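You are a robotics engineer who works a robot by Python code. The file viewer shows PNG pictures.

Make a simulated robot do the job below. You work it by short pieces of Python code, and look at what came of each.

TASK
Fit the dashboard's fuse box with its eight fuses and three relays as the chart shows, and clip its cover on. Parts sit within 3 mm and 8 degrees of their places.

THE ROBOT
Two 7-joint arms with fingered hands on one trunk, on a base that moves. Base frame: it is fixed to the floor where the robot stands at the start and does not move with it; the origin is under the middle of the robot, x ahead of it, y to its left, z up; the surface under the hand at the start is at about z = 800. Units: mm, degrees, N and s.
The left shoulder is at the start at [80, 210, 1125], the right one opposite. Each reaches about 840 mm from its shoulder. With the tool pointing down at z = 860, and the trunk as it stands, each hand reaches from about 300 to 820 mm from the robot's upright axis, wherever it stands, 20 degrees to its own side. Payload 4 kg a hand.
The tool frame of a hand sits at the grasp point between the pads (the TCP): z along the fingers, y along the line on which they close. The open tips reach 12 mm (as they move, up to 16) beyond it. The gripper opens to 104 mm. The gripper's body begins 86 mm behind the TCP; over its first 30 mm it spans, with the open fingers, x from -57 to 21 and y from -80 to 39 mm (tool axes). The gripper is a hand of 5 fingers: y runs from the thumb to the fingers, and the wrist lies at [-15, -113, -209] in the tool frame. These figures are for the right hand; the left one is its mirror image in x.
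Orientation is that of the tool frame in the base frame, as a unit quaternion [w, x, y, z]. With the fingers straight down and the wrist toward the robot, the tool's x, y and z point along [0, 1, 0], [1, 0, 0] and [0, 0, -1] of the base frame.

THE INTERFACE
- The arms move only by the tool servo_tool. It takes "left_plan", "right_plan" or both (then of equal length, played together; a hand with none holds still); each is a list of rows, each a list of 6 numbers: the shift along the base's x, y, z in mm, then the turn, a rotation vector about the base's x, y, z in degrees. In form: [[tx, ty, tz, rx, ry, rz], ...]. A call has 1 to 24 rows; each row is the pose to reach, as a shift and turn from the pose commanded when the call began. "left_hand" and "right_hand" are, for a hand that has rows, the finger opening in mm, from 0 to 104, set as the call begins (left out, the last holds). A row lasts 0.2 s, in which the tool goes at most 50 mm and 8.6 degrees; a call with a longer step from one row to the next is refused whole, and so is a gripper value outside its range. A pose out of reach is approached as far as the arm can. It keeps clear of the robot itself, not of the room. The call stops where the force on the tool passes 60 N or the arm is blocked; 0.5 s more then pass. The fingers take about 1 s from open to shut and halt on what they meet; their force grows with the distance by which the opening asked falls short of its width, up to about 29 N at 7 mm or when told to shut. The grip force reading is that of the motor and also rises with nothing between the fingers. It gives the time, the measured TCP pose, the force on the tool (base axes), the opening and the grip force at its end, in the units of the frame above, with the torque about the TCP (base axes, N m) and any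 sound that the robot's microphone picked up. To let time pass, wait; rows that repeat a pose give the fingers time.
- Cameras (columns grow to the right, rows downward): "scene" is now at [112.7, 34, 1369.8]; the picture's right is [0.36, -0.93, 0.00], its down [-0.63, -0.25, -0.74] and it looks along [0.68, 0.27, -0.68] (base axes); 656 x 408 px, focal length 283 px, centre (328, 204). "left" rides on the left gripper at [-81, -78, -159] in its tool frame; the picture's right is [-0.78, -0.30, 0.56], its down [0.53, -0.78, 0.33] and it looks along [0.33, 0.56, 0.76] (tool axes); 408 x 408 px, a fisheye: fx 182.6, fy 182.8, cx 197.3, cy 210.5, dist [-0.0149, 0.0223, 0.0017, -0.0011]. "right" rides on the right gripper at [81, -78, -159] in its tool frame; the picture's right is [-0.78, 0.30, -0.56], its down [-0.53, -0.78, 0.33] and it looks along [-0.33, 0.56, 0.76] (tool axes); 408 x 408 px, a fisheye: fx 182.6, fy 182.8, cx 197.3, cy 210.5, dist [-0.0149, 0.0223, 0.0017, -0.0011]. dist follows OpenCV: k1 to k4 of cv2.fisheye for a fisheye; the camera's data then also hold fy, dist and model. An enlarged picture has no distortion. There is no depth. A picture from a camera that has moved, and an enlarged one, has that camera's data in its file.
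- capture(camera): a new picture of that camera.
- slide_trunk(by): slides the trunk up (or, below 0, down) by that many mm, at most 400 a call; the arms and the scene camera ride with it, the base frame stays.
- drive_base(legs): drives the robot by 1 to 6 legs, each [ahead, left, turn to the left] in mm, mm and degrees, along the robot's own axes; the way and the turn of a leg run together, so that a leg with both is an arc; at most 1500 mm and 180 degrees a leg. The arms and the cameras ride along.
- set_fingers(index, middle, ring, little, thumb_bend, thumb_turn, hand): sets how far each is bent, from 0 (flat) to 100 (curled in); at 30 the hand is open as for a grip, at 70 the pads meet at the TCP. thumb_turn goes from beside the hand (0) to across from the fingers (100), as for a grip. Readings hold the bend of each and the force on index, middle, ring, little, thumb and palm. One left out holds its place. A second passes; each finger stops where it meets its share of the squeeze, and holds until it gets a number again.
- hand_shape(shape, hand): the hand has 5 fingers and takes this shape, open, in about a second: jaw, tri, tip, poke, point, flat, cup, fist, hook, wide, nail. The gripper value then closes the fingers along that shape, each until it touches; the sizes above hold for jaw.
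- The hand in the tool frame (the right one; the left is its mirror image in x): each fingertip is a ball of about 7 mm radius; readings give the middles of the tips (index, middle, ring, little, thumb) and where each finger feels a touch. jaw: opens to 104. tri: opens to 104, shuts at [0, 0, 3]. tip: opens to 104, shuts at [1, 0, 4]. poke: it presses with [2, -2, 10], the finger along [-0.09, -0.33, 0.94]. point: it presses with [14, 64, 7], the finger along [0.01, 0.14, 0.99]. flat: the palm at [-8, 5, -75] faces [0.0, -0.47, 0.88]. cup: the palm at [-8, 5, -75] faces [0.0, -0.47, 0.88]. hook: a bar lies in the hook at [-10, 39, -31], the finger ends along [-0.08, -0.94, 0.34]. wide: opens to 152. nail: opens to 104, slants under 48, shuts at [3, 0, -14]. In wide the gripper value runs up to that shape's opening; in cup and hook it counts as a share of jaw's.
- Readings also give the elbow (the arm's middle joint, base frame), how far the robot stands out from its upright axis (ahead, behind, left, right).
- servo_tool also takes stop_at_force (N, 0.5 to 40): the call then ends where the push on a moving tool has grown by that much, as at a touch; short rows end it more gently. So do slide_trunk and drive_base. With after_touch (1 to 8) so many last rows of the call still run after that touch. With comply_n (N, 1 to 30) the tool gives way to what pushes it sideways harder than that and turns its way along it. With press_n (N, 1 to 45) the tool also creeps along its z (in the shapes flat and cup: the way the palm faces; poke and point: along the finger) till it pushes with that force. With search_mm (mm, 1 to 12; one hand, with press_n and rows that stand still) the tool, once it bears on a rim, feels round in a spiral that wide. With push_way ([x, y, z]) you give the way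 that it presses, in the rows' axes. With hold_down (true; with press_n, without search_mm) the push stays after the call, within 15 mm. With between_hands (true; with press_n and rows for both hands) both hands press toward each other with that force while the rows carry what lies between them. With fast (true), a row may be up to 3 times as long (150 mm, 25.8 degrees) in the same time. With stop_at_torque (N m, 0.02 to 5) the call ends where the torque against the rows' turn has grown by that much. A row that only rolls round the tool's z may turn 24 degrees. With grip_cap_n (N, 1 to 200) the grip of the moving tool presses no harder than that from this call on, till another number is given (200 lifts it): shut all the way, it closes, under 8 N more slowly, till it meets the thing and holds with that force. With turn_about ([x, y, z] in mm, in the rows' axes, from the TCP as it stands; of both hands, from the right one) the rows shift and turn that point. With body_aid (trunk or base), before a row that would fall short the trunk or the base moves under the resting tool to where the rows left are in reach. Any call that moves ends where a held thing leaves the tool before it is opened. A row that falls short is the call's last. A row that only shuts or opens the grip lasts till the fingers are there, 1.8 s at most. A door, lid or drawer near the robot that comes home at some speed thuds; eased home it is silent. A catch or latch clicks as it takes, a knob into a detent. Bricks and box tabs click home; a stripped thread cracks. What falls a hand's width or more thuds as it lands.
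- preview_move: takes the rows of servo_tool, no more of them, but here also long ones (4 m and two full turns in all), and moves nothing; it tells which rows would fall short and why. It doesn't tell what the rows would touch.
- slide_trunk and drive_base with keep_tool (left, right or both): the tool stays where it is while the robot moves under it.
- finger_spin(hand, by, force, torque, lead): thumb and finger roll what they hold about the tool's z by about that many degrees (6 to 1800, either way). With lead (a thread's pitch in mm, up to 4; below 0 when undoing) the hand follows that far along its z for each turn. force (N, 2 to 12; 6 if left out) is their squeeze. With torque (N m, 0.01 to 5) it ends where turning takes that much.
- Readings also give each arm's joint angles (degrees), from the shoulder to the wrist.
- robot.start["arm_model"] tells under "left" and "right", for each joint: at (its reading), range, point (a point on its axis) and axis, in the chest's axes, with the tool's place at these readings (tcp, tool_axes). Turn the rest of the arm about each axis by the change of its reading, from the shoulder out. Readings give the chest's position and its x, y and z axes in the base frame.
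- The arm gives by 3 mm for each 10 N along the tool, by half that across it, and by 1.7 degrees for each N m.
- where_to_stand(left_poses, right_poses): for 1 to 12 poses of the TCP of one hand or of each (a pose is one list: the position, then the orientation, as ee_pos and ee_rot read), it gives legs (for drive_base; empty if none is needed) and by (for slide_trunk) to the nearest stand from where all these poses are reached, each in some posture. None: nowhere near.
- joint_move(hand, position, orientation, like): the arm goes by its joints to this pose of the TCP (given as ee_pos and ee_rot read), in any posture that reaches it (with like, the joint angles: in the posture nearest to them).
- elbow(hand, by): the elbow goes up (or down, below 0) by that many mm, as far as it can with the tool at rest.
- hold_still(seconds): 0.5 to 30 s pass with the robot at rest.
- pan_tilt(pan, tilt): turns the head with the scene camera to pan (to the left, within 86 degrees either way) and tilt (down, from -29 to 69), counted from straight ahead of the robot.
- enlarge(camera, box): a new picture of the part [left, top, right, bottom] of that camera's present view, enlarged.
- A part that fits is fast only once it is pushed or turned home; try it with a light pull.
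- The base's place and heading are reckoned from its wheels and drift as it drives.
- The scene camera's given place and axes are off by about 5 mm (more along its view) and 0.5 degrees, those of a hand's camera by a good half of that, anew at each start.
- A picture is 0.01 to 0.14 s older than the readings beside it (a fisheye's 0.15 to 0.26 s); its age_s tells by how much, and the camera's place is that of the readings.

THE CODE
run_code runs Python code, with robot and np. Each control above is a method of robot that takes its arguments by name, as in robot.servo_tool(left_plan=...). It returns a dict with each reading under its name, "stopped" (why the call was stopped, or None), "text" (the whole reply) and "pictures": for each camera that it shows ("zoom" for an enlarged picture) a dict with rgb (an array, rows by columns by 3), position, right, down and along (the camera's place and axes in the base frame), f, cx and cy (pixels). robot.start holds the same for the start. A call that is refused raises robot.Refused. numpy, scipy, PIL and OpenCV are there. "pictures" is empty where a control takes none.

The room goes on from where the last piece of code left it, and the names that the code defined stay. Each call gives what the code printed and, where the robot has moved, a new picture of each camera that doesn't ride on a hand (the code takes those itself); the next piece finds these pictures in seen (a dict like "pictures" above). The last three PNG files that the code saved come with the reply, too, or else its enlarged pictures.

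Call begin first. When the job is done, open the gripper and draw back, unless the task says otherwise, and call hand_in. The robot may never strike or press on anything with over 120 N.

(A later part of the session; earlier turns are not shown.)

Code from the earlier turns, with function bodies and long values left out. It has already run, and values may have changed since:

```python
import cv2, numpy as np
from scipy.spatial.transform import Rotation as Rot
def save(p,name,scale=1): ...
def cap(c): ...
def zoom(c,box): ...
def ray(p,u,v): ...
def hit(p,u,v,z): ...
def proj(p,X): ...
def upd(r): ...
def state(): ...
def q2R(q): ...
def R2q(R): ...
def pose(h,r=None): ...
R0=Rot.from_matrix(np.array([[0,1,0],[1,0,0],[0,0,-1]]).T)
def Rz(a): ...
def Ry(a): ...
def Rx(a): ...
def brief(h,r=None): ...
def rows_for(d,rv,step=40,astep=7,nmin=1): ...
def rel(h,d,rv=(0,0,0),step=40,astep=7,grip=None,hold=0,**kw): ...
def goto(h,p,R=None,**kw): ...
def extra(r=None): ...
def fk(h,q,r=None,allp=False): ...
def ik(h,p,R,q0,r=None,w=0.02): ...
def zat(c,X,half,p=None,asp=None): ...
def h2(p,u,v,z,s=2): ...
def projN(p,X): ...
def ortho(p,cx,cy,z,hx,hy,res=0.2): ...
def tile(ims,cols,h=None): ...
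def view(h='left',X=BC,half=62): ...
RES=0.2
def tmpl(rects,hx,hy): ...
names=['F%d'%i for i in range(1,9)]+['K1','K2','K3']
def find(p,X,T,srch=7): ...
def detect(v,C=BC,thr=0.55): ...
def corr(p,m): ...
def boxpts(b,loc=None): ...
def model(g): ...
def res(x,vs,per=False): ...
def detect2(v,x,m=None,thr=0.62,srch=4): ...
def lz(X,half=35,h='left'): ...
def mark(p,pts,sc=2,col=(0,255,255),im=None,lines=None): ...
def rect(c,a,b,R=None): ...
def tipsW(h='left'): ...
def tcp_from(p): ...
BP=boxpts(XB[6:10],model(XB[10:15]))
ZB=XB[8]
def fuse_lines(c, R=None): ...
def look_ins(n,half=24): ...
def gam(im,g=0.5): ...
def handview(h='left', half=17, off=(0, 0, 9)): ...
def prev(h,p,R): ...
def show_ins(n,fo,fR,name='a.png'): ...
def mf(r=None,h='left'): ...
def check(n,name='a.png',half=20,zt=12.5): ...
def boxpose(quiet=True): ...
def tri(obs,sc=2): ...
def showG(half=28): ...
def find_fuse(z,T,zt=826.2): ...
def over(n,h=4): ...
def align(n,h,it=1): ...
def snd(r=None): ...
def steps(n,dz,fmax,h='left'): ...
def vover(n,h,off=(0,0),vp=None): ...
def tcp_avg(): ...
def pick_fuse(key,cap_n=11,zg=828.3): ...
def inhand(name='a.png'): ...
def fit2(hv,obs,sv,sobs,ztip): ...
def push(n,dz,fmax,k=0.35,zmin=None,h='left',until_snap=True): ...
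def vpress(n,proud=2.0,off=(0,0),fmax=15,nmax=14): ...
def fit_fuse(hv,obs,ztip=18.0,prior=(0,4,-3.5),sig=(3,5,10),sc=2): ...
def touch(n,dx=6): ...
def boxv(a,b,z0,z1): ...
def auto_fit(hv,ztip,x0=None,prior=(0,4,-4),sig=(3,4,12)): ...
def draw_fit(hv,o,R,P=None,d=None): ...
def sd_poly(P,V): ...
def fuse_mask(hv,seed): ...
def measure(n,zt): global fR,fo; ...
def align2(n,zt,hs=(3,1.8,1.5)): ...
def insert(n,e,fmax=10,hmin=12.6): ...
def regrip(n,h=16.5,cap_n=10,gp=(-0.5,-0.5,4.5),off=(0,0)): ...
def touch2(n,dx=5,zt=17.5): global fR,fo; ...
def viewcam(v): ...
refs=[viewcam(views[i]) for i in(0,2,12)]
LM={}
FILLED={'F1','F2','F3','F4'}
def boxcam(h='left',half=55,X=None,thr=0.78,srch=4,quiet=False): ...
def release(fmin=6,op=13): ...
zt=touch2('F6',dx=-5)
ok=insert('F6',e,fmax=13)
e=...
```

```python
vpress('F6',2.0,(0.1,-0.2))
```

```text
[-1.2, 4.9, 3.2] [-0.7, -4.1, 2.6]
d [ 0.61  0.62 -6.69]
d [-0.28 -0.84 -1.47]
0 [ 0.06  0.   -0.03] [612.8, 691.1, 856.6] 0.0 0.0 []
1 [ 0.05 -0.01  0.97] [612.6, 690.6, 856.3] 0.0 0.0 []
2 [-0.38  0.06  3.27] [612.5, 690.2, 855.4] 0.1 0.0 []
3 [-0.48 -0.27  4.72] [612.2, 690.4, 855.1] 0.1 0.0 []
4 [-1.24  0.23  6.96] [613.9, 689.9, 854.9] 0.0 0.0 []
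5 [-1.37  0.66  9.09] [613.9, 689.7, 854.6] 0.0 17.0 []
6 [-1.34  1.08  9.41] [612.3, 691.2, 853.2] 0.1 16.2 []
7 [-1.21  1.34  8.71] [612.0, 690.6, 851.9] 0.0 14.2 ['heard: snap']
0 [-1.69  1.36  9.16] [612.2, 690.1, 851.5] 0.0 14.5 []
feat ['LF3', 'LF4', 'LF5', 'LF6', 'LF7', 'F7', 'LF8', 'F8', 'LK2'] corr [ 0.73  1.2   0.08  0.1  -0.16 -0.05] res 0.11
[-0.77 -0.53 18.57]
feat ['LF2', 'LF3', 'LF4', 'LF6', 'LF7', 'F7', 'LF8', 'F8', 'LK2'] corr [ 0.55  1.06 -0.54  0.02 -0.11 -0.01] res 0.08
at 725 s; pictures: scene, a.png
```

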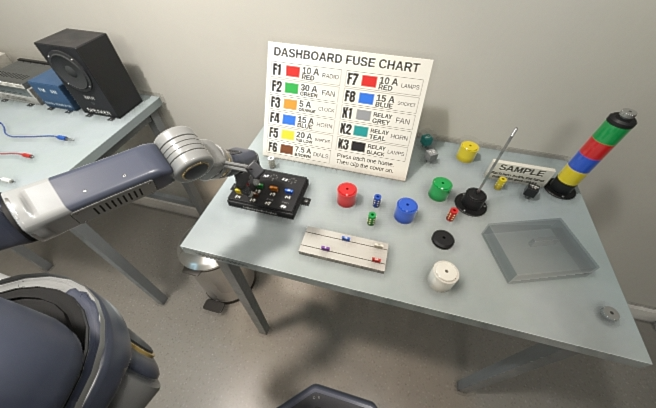

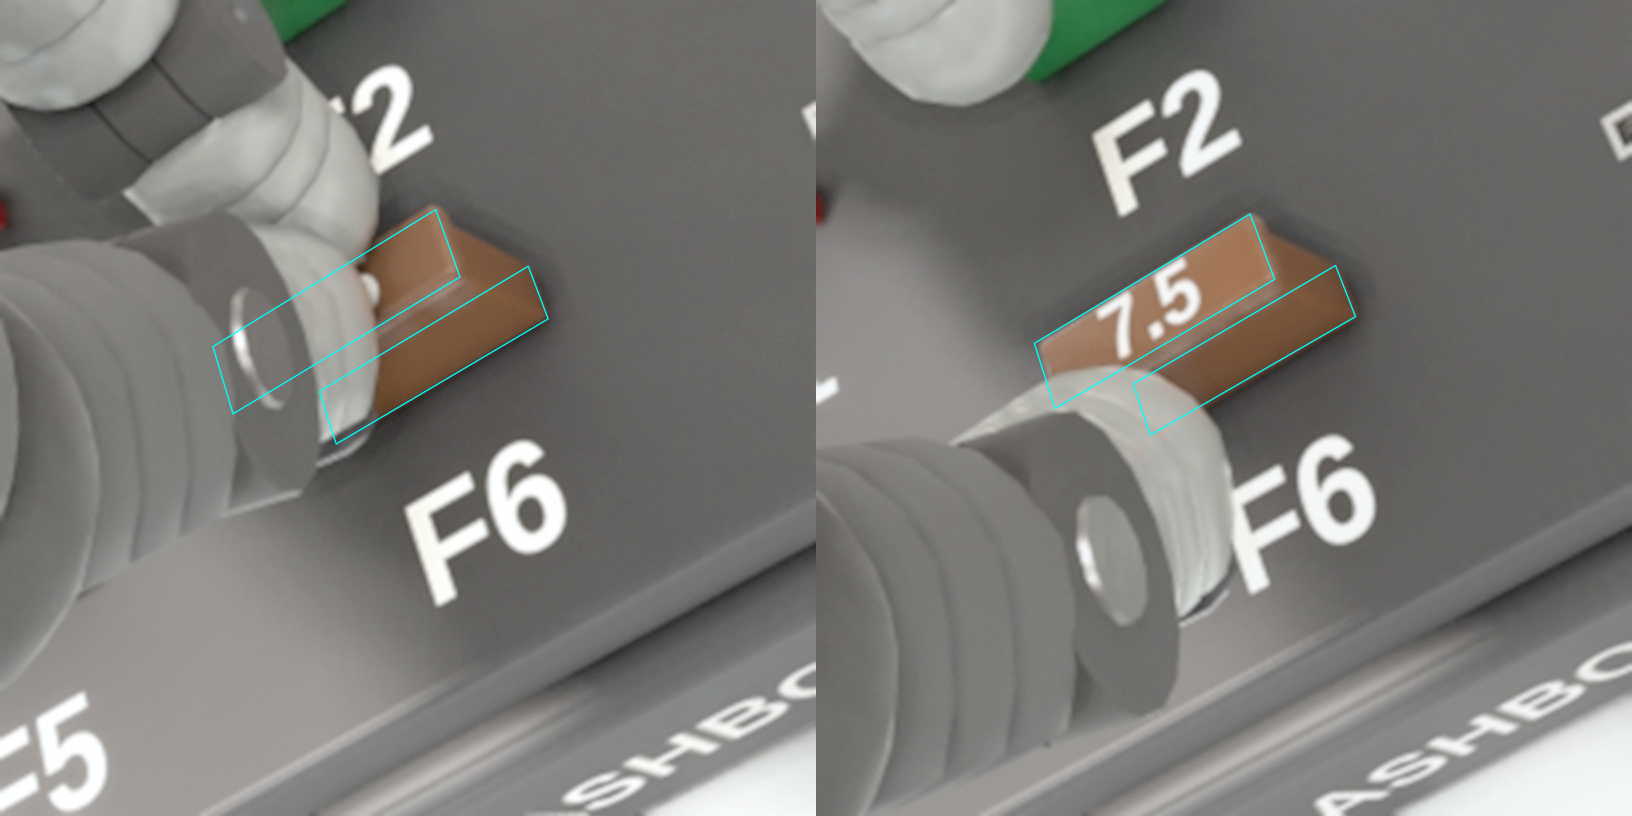

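```python
_auto=auto_fit
def auto_fit(hv,ztip,**k):
    o,R_,P,d=_auto(hv,ztip,**k)
    if (abs(d)<1).sum()<30 or d.max()>6:
        print('poor fit, using the usual pose'); o=np.array([-0.8,-1.5,ztip]); R_=R0.inv()*Rot.from_rotvec([0,5,-3],degrees=True)
    return o,R_,P,d
pick_fuse('r2',cap_n=10,zg=827.6)
zt=touch2('F7',dx=-5); e=align2('F7',zt)
```

```text
fuse [520.15 371.1  826.2 ] d [  1.13   1.68 -20.19]
fuse [520.55 370.   826.2 ] d [ 1.01 -0.72 -5.61]
down [ 0.22 -0.38 -0.15] 828.719411943362
adj [ 0.01 -0.15 -0.25] 828.6669427438076
grip 1.9 [8.9, 0.1, 0.0, 0.1, 8.2, 0.1] [-2.1, 5.2, 4.0] [0.3, -9.9, 2.7] [ 0.32 -0.05  0.08]
tcp z 828.7229924350734
lift 1.9 [8.2, 0.0, 0.1, 0.0, 8.3, 0.0] [-2.4, 4.7, 4.1] [0.3, -9.9, 2.7]
fit [-1.44 -3.25  1.32  6.12 -5.73] on-edge 86 / 235 max out 0.6
tips-slot [-6.26 -0.26 15.68] rot [ 1.2   2.99 -5.63]
fit [-1.74 -3.1   1.22  6.12 -4.5 ] on-edge 93 / 228 max out 0.6
tips-slot [-5.07 -0.26 16.34] rot [0.29 0.2  0.94]
touch 4 [0.14 0.03 0.84]
fit [-1.55 -3.32  1.44  7.85 -4.37] on-edge 93 / 211 max out 1.0
tips-slot [-5.57  1.61  0.35] rot [-0.04  1.61  0.44]
ztip 18.06331507891283
fit [-1.4  -2.97  1.39  7.12 -4.32] on-edge 89 / 201 max out 1.1
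tips-slot [-5.68  1.16  2.96] rot [-0.1   0.86  0.6 ]
fit [-0.94 -2.78  1.09  6.53 -6.54] on-edge 97 / 212 max out 1.7
tips-slot [1.01 0.53 3.29] rot [-0.21  0.2  -1.58]
fit [-1.17 -2.58  0.86  7.76 -5.02] on-edge 97 / 212 max out 1.3
tips-slot [ 0.18 -0.25  2.31] rot [-0.55  1.52  1.27]
fit [-1.03 -2.57  0.97  8.42 -4.97] on-edge 99 / 209 max out 1.2
tips-slot [-0.01  0.05  0.84] rot [ 0.32  0.5  -0.05]
at 759 s; pictures: scene, b.png, a.png
```

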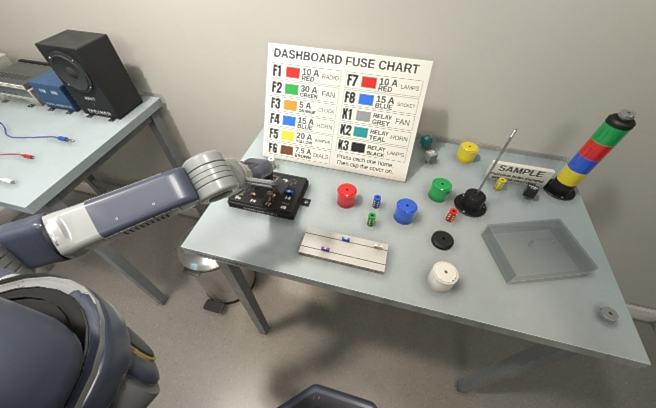

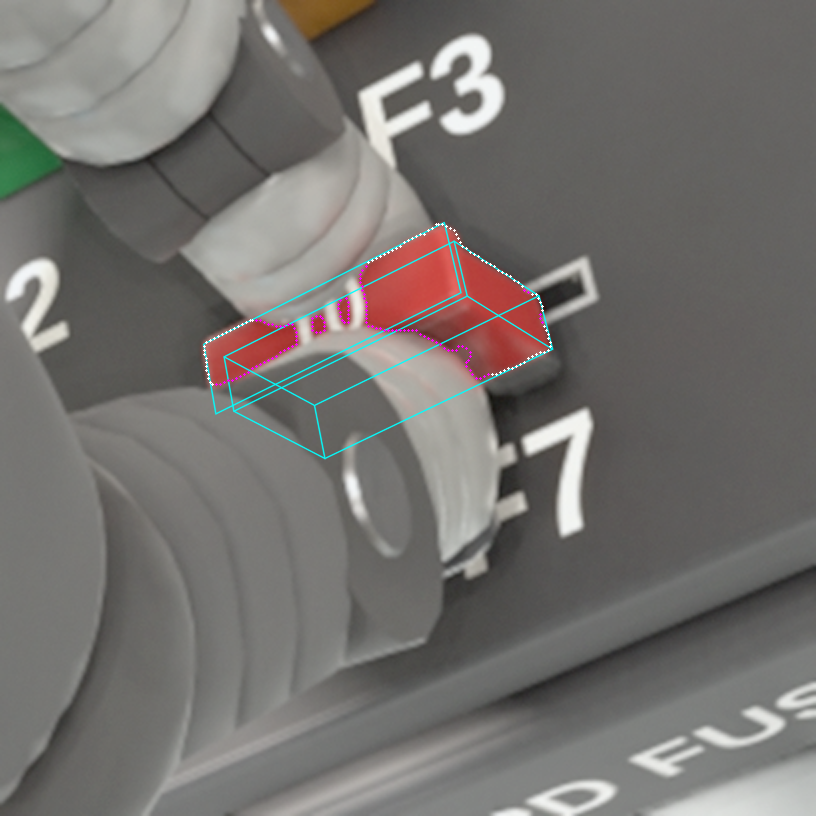

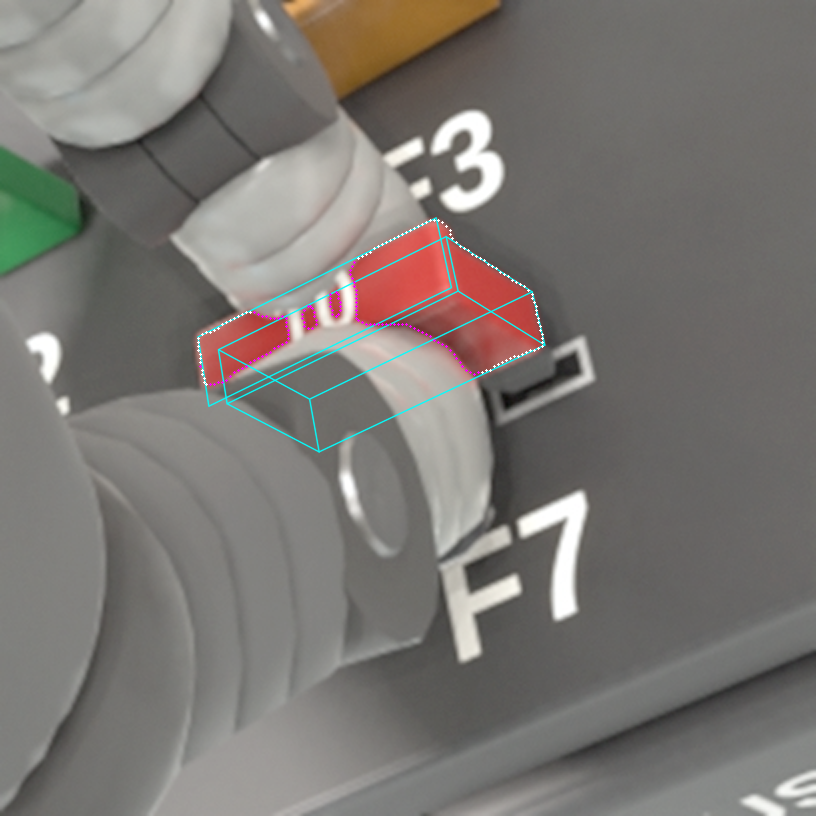

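```python
ok=insert('F7',e,fmax=13); print(ok)
if ok is not None:
    FILLED.add('F7'); release(); z=check('F7')
else:
    e,er,t,R,im=measure('F7',zt-1); save(im,'b.png')
```

```text
0 F [-0.24  0.16  0.87] h 18.5 lat [-0.2   0.32] 9.1 9.6
1 F [ 0.4  -0.41  1.18] h 17.6 lat [ 0.18 -0.12] 9.0 8.7
2 F [0.65 0.67 2.32] h 17.4 lat [0.44 0.44] 9.2 8.8
3 F [0.3  0.01 3.85] h 16.8 lat [ 0.42 -0.17] 9.1 8.8
4 F [-0.43  0.27  5.11] h 16.4 lat [ 0.19 -0.57] 8.9 9.6
5 F [-0.5   0.19  6.85] h 16.0 lat [0.43 0.08] 9.2 9.8
6 F [-0.76  0.73  7.08] h 14.9 lat [-0.34 -0.69] 8.9 10.5
7 F [-1.32  0.84  9.21] h 14.1 lat [-0.08  0.11] 9.2 10.7
8 F [-1.82  0.23  8.92] h 13.8 lat [-0.38 -0.19] 9.0 11.4
9 F [-1.15  0.19 10.59] h 13.3 lat [-0.05 -0.03] 9.4 11.2
10 F [-1.36  0.32 12.47] h 13.0 lat [0.31 0.09] 9.8 13.5
11 F [-2.52  1.61 14.78] h 12.6 lat [0.08 0.11] 9.7 16.6
False
unload [-2.58  0.04  9.88] []
unload [-1.4   0.47  7.67] []
unload [-1.01 -0.42  6.07] []
unload [-0.1   0.32  4.54] []
[ 0.1  0.3 -0.1] [] [0.0, 0.0, 0.0, 0.0, 0.1, 0.1]
feat ['LF3', 'LF4', 'LF7', 'LF8', 'F8', 'LK3'] corr [-0.04  0.77 -1.79  0.   -0.19 -0.07] res 0.09
at 783 s; pictures: scene, a.png
```

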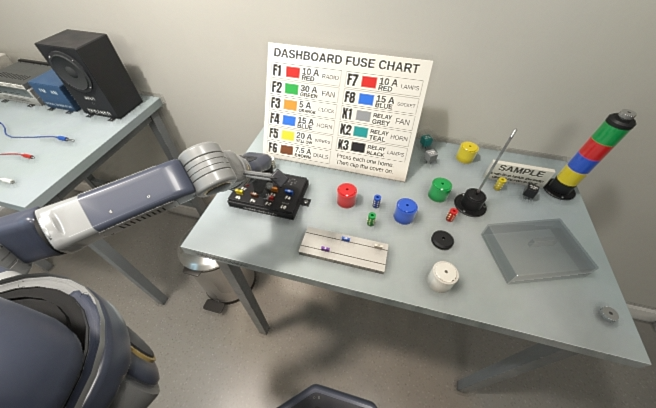

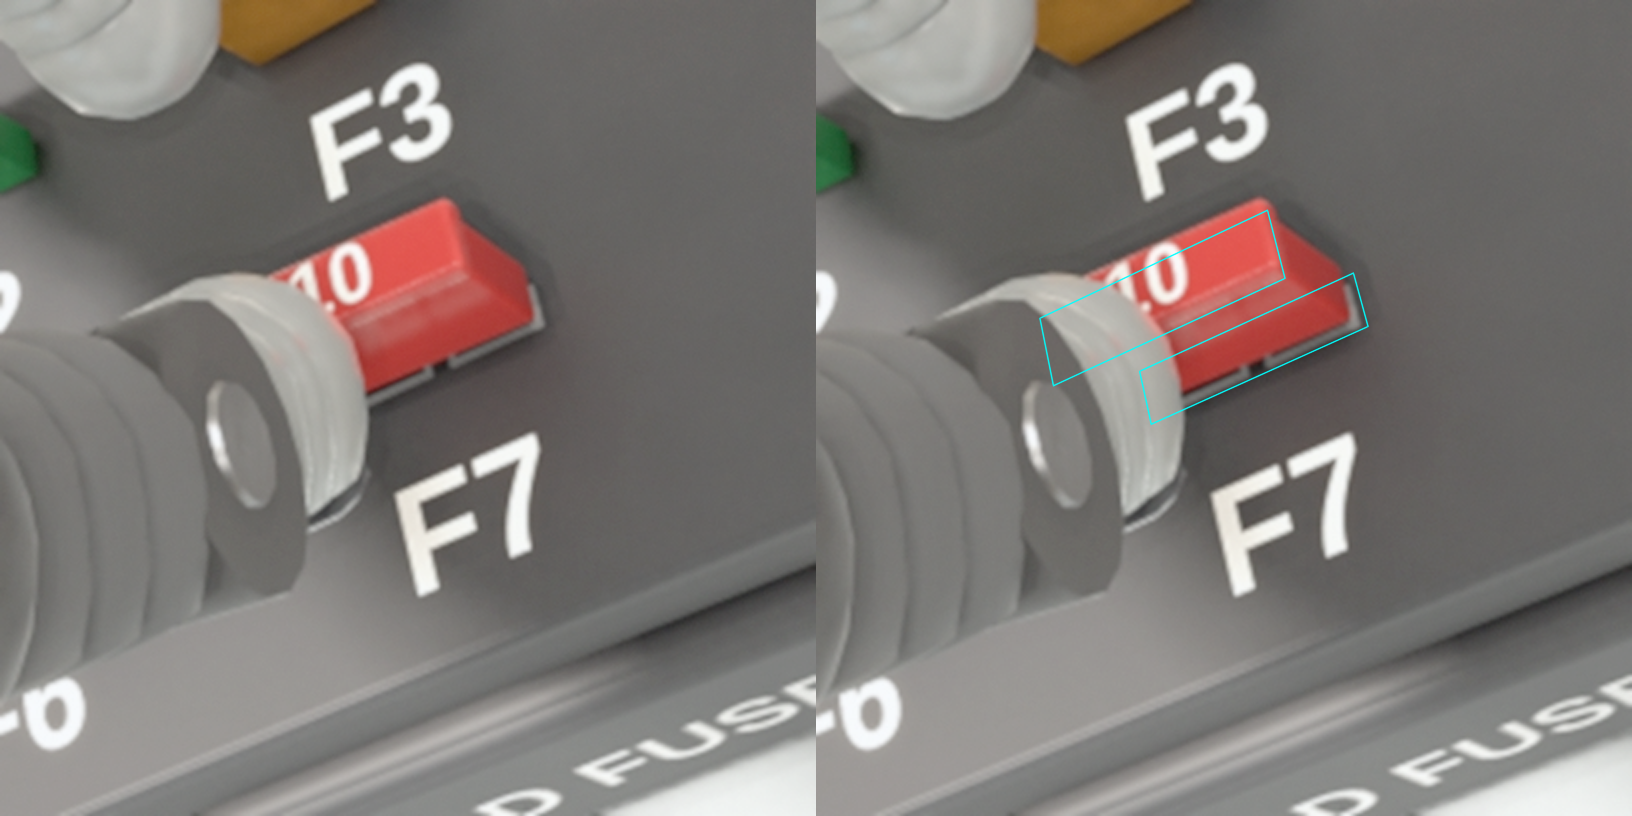

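```python
vpress('F7',2.0,(0.1,-0.2))
```

```text
[-2.5, 3.7, 3.8] [0.2, -4.9, 2.5]
d [-0.28 -0.53 -6.8 ]
d [-0.05  0.18 -1.24]
0 [0.02 0.01 0.29] [614.9, 650.8, 857.2] 0.1 0.0 []
1 [-0.52 -0.05  2.  ] [613.6, 650.8, 856.0] 0.1 0.0 []
2 [ 0.06 -0.86  3.42] [613.2, 650.9, 855.8] 0.0 0.0 []
3 [-0.47  0.03  5.14] [613.1, 650.3, 855.5] 0.1 0.0 []
4 [-1.26 -0.18  8.76] [613.0, 650.6, 855.0] 0.0 14.8 []
5 [-1.23  0.92  8.73] [613.6, 650.2, 853.3] 0.0 13.8 []
6 [-0.97  0.16  9.25] [613.3, 650.4, 852.9] 0.0 13.8 []
7 [-1.45  0.65  9.83] [614.5, 651.3, 852.9] 0.0 14.6 ['heard: snap']
0 [-2.05  0.06 10.91] [614.7, 651.5, 852.8] 0.0 16.3 []
feat ['LF4', 'LF6', 'LF7', 'LF8', 'F8', 'LK3'] corr [-0.17  0.26 -1.25  0.07 -0.31  0.01] res 0.09
[ 0.42  1.11 18.12]
feat ['LF3', 'LF4', 'LF7', 'LF8', 'F8', 'LK3'] corr [ 0.47  0.52 -1.97 -0.01 -0.09 -0.08] res 0.11
at 802 s; pictures: scene, a.png
```

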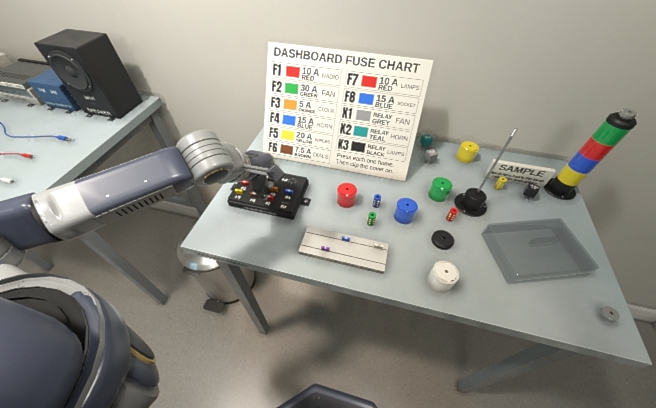

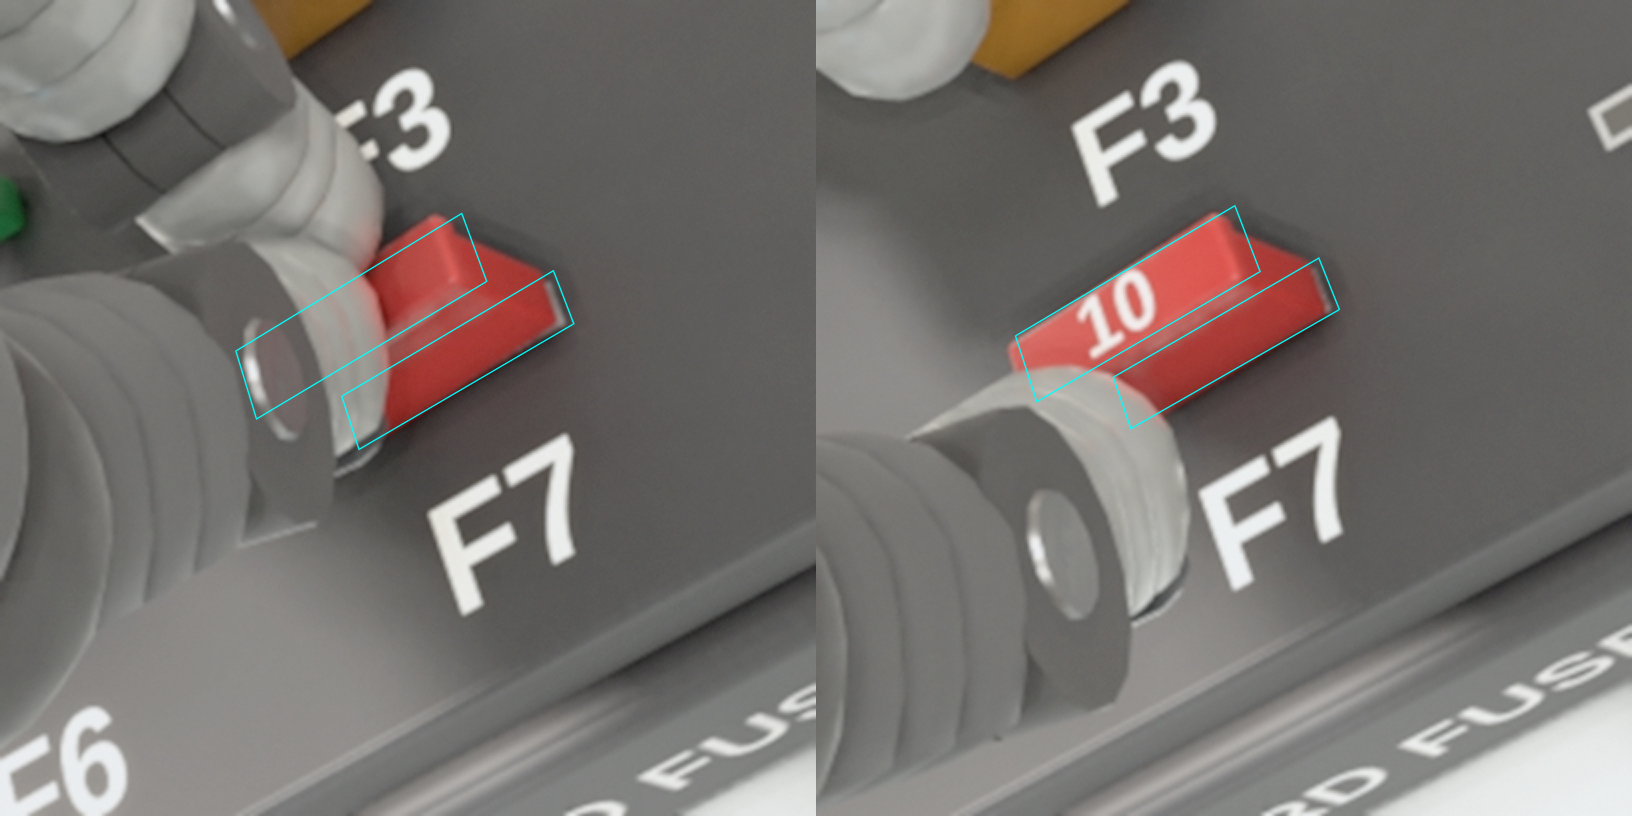

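```python
pick_fuse('b1',cap_n=10,zg=827.6)
zt=touch2('F8',dx=-4); e=align2('F8',zt)
```

```text
fuse [556.15 443.5  826.2 ] d [ -1.98   0.09 -18.23]
fuse [553.75 443.6  826.2 ] d [-0.56 -0.54 -7.27]
down [-0.07 -0.03  0.11] 827.7357950503673
grip 1.3 [10.5, 0.1, 0.0, 0.0, 8.8, 0.0] [-1.9, 7.7, 3.8] [-0.1, -6.3, 2.6] [0.46 0.03 0.19]
tcp z 827.7035031013666
lift 1.5 [9.6, 0.0, 0.0, 0.1, 9.4, 0.1] [-1.9, 7.7, 3.8] [0.0, -7.0, 3.3]
fit [ 0.42  0.63  1.    4.35 -2.59] on-edge 64 / 188 max out 0.5
tips-slot [-1.86  1.91 17.49] rot [ 1.07  1.01 -2.52]
fit [ 0.19  0.78 -0.26  3.83 -3.26] on-edge 72 / 188 max out 0.4
tips-slot [-2.73 -0.54 17.08] rot [-0.89 -0.72 -0.82]
touch 4 [0.04 0.28 1.31]
feat ['K3'] corr [ 0.57  0.45  0.05 -0.04  0.05  0.  ] res 0.01
fit [-0.28  0.13  1.03  4.55 -6.21] on-edge 63 / 177 max out 1.1
tips-slot [-4.16  0.5   0.11] rot [ 1.2   0.98 -2.78]
ztip 17.93387398595918
feat ['K3'] corr [ 0.33  0.46  0.04 -0.04  0.03  0.  ] res 0.01
fit [-0.48  0.1   0.44  4.99 -4.31] on-edge 62 / 160 max out 0.9
tips-slot [-4.43  0.32  2.63] rot [ 0.55  1.48 -0.93]
feat ['K3'] corr [ 0.16  0.56  0.03 -0.05  0.02 -0.  ] res 0.01
fit [-0.43 -0.02  0.79  5.26 -4.23] on-edge 68 / 167 max out 0.7
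tips-slot [-0.32  0.09  2.62] rot [ 0.5   0.27 -0.  ]
feat ['K3'] corr [ 0.65  0.71  0.05 -0.06  0.06  0.  ] res 0.01
fit [-0.44 -0.02  0.8   5.27 -4.28] on-edge 69 / 162 max out 1.1
tips-slot [0.68 0.01 1.09] rot [ 0.44  0.39 -0.09]
feat ['K3'] corr [-0.67  0.65  0.01 -0.06 -0.06 -0.  ] res 0.01
fit [-0.5  -0.06  0.51  5.52 -4.23] on-edge 66 / 163 max out 0.8
tips-slot [-0.44  0.32  1.14] rot [ 0.21  0.47 -0.08]
at 834 s; pictures: scene, b.png, a.png
```

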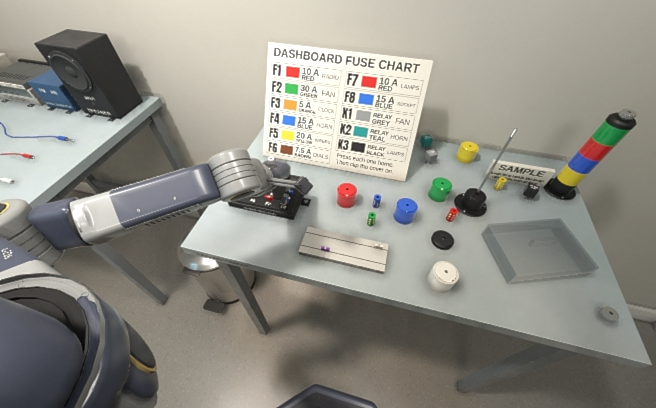

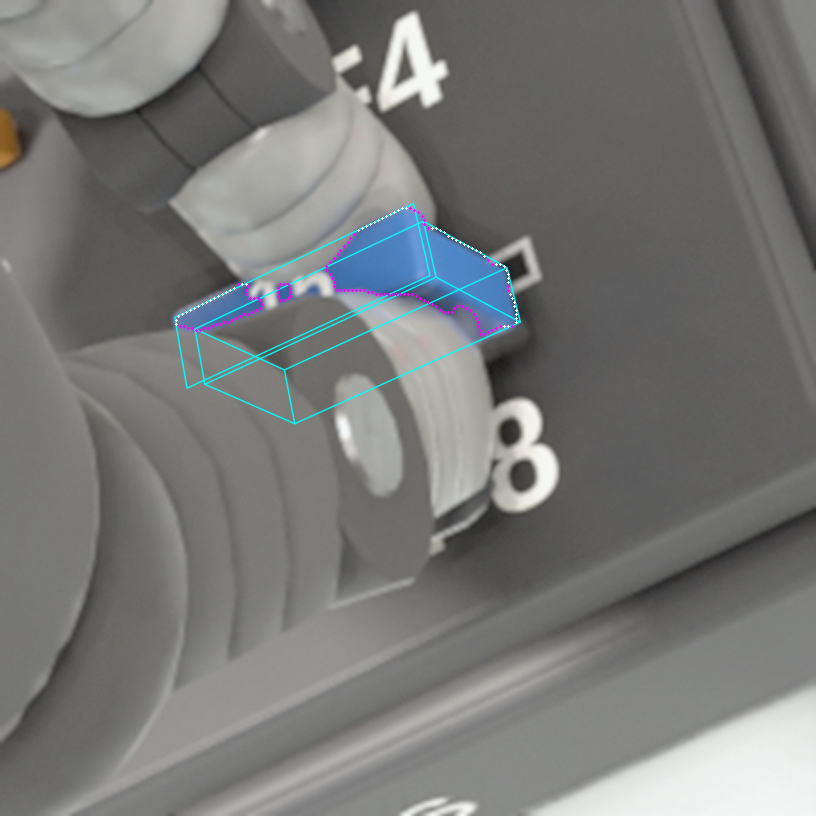

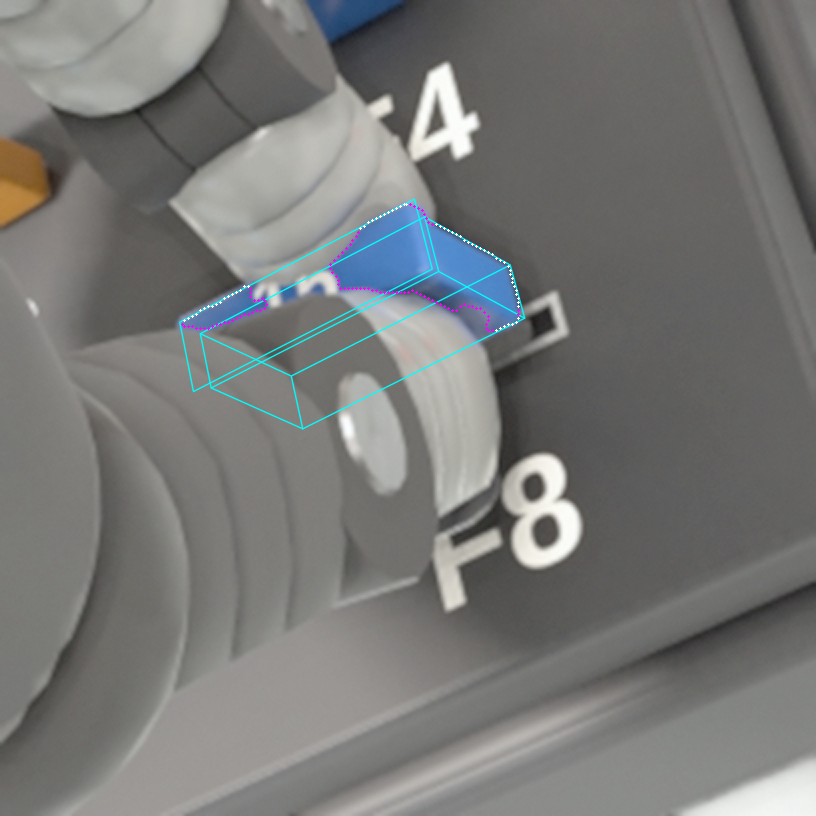

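```python
for n in names:
    c=BP[n]+([-12.6,-3.6,0] if n[0]=='F' else [0,17.0,0])
    gs=[np.log(ortho(w,c[0],c[1],ZB,5.6+1e-6,3.6+1e-6,RES).astype(np.float32).mean(2)+8) for w in refs[:2]]
    LM['Ld'+n]=(c,np.mean(gs,0).astype(np.float32))
boxcam()
e=align2('F8',zt,hs=(1.8,1.5))
```

```text
feat ['K3', 'LdF4', 'LdF8'] corr [ 0.1   0.87 -2.37 -0.04 -0.19 -0.23] res 0.13
fit [-0.39 -0.07  0.83  5.34 -4.45] on-edge 69 / 175 max out 1.0
tips-slot [-2.   -0.77  2.53] rot [ 0.51  0.14 -0.08]
fit [-0.28 -0.38  0.38  5.55 -5.01] on-edge 73 / 176 max out 0.8
tips-slot [-0.35  0.59  1.87] rot [ 0.01  0.37 -0.62]
fit [-0.15 -0.4   1.    5.66 -4.62] on-edge 71 / 176 max out 0.6
tips-slot [-0.38  0.74  1.88] rot [ 0.62  0.49 -0.2 ]
at 837 s; pictures: scene, a.png
```

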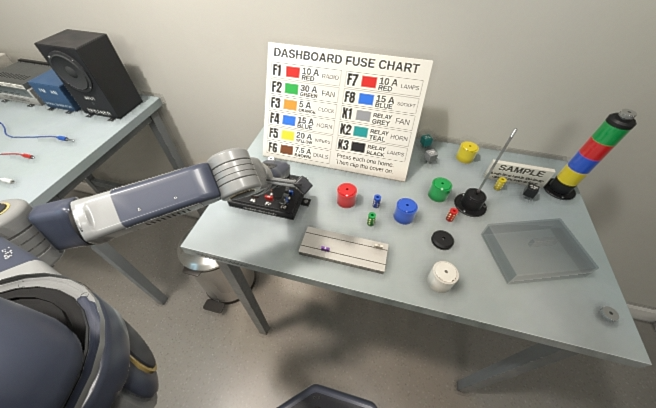

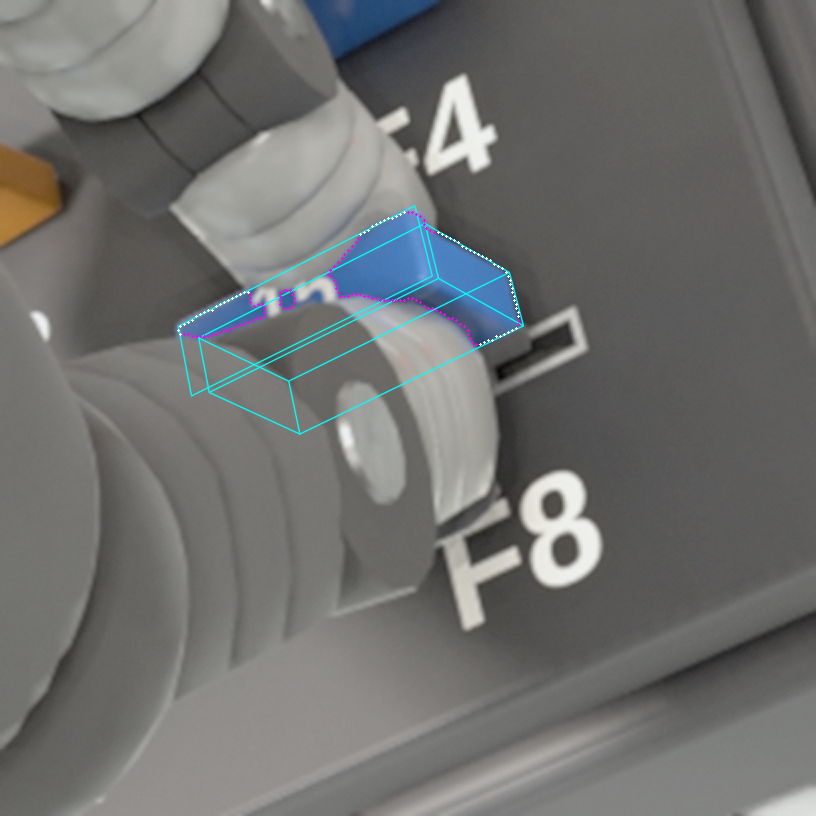

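```python
ok=insert('F8',e,fmax=13); print(ok)
if ok is not None:
    FILLED.add('F8'); release(); z=check('F8')
else:
    e,er,t,R,im=measure('F8',zt-1); save(im,'b.png')
```

```text
0 F [-0.38  0.03 -0.24] h 19.2 lat [0.26 0.68] 9.4 9.7
1 F [-0.25 -0.08  1.6 ] h 18.3 lat [0.57 0.38] 9.7 9.8
feat ['K3', 'LdF8'] corr [ 0.86  0.87 -0.4  -0.09 -0.04 -0.31] res 0.07
2 F [-0.7  -0.09  2.64] h 17.8 lat [0.06 0.77] 9.3 10.2
feat ['K3', 'LdF8'] corr [-0.38  0.1  -1.5  -0.   -0.38 -0.13] res 0.05
3 F [-1.34  0.05  3.81] h 16.3 lat [-0.52  0.38] 9.4 10.8
feat ['K3', 'LdF8'] corr [-0.38  0.16 -1.47 -0.01 -0.37 -0.12] res 0.05
4 F [-0.58 -0.19  4.93] h 16.0 lat [-0.18  0.34] 9.9 10.6
5 F [-0.79 -0.73  5.  ] h 16.4 lat [-0.01 -0.  ] 9.6 10.9
feat ['K3', 'LdF8'] corr [ 0.56  0.84 -1.81 -0.06 -0.06 -0.25] res 0.07
6 F [-1.48 -0.57  6.52] h 16.0 lat [-0.43  0.14] 9.5 11.5
feat ['K3'] corr [-0.46  0.26 -0.   -0.02 -0.04 -0.  ] res 0.01
7 F [-1.18 -0.19  7.35] h 13.9 lat [-1.52 -0.59] 10.0 11.3
feat ['K3'] corr [-0.58  1.17  0.02 -0.08 -0.05 -0.01] res 0.01
8 F [-0.9  -0.45  9.61] h 13.0 lat [-1.32 -0.05] 10.2 11.7
feat ['K3'] corr [-0.01  0.93  0.04 -0.07 -0.   -0.  ] res 0.01
9 F [-0.21  0.48 10.27] h 12.8 lat [-0.73  0.26] 11.1 11.1
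feat ['K3'] corr [ 0.05  0.74  0.04 -0.06  0.01 -0.  ] res 0.01
10 F [-0.09 -0.76 11.59] h 12.6 lat [-0.24  0.3 ] 11.2 12.8
False
unload [ 0.51 -0.92  7.34] []
unload [ 0.72 -0.6   5.14] []
[ 0.8 -0.2  3. ] [] [0.0, 0.0, 0.0, 0.0, 2.1, 0.0]
feat ['LF3', 'LF4', 'LF8', 'K3', 'LdF3', 'LdF4', 'LdF8', 'LdK3'] corr [ 0.89  0.77 -0.29 -0.02 -0.28 -0.12] res 0.11
at 858 s; pictures: scene, a.png
```

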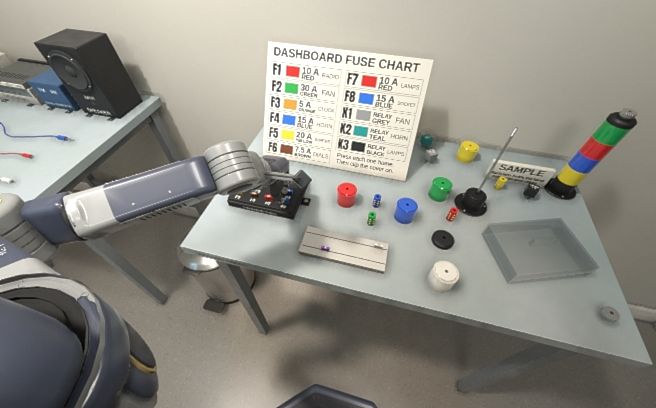

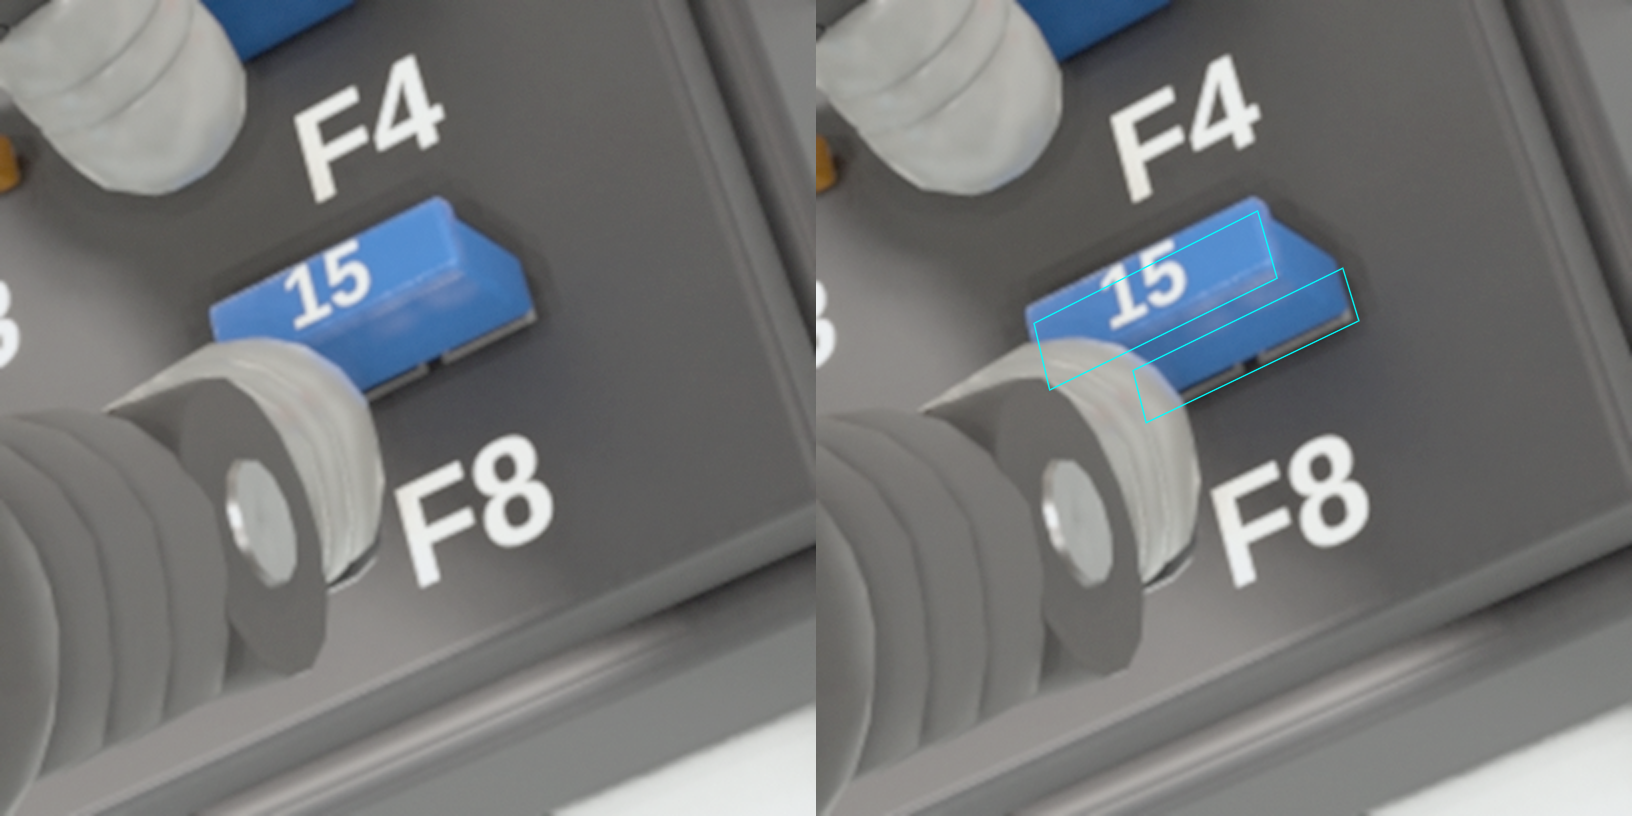

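```python
print(vpress('F8',1.8,(0.1,-0.6)))
r=goto('left',[600,700,930],R0); state()
s2=cap('scene')
zr=zat('scene',[905,265,820],34,s2); save(zr,'b.png',2)
zk=zat('scene',[800,20,820],34,s2); save(zk,'c.png',2)
```

```text
[-1.9, 2.7, 4.2] [0.4, -7.3, 3.4]
d [ 3.31 -1.85 -5.47]
d [ 1.11 -0.11 -2.33]
0 [ 0.29  0.09 -0.04] [615.4, 608.4, 856.4] 0.1 0.0 []
1 [0.36 0.45 0.55] [615.4, 608.0, 856.0] 0.0 0.0 []
2 [-0.18  0.58  2.31] [616.2, 608.7, 854.8] 0.1 0.0 []
3 [-0.64  0.1   4.69] [616.0, 608.9, 854.4] 0.1 0.1 []
4 [-0.77  0.1   6.42] [616.2, 608.9, 853.3] 0.0 0.0 []
5 [-1.04  0.63  7.49] [615.7, 608.1, 854.0] 0.1 0.0 []
6 [-1.17  0.38  8.22] [615.5, 608.2, 853.5] 0.0 13.9 []
7 [-1.25  0.15  9.2 ] [616.7, 607.4, 852.4] 0.1 14.2 []
8 [-1.01  0.73 10.45] [614.0, 607.6, 852.0] 0.0 14.8 ['heard: snap']
0 [-1.53  0.48 10.57] [614.5, 607.9, 851.8] 0.1 15.5 []
feat ['LF7', 'LF8', 'K3', 'LdF7', 'LdF8'] corr [ 0.64  0.67 -0.17  0.01 -0.11 -0.11] res 0.24
[ 1.21 -2.2  17.09]
feat ['LF4', 'LdF3', 'LdF4', 'LdF8'] corr [ 0.3   1.36 -1.13 -0.08 -0.03 -0.  ] res 0.15
True
at 879 s; pictures: scene, a.png, b.png, c.png
```

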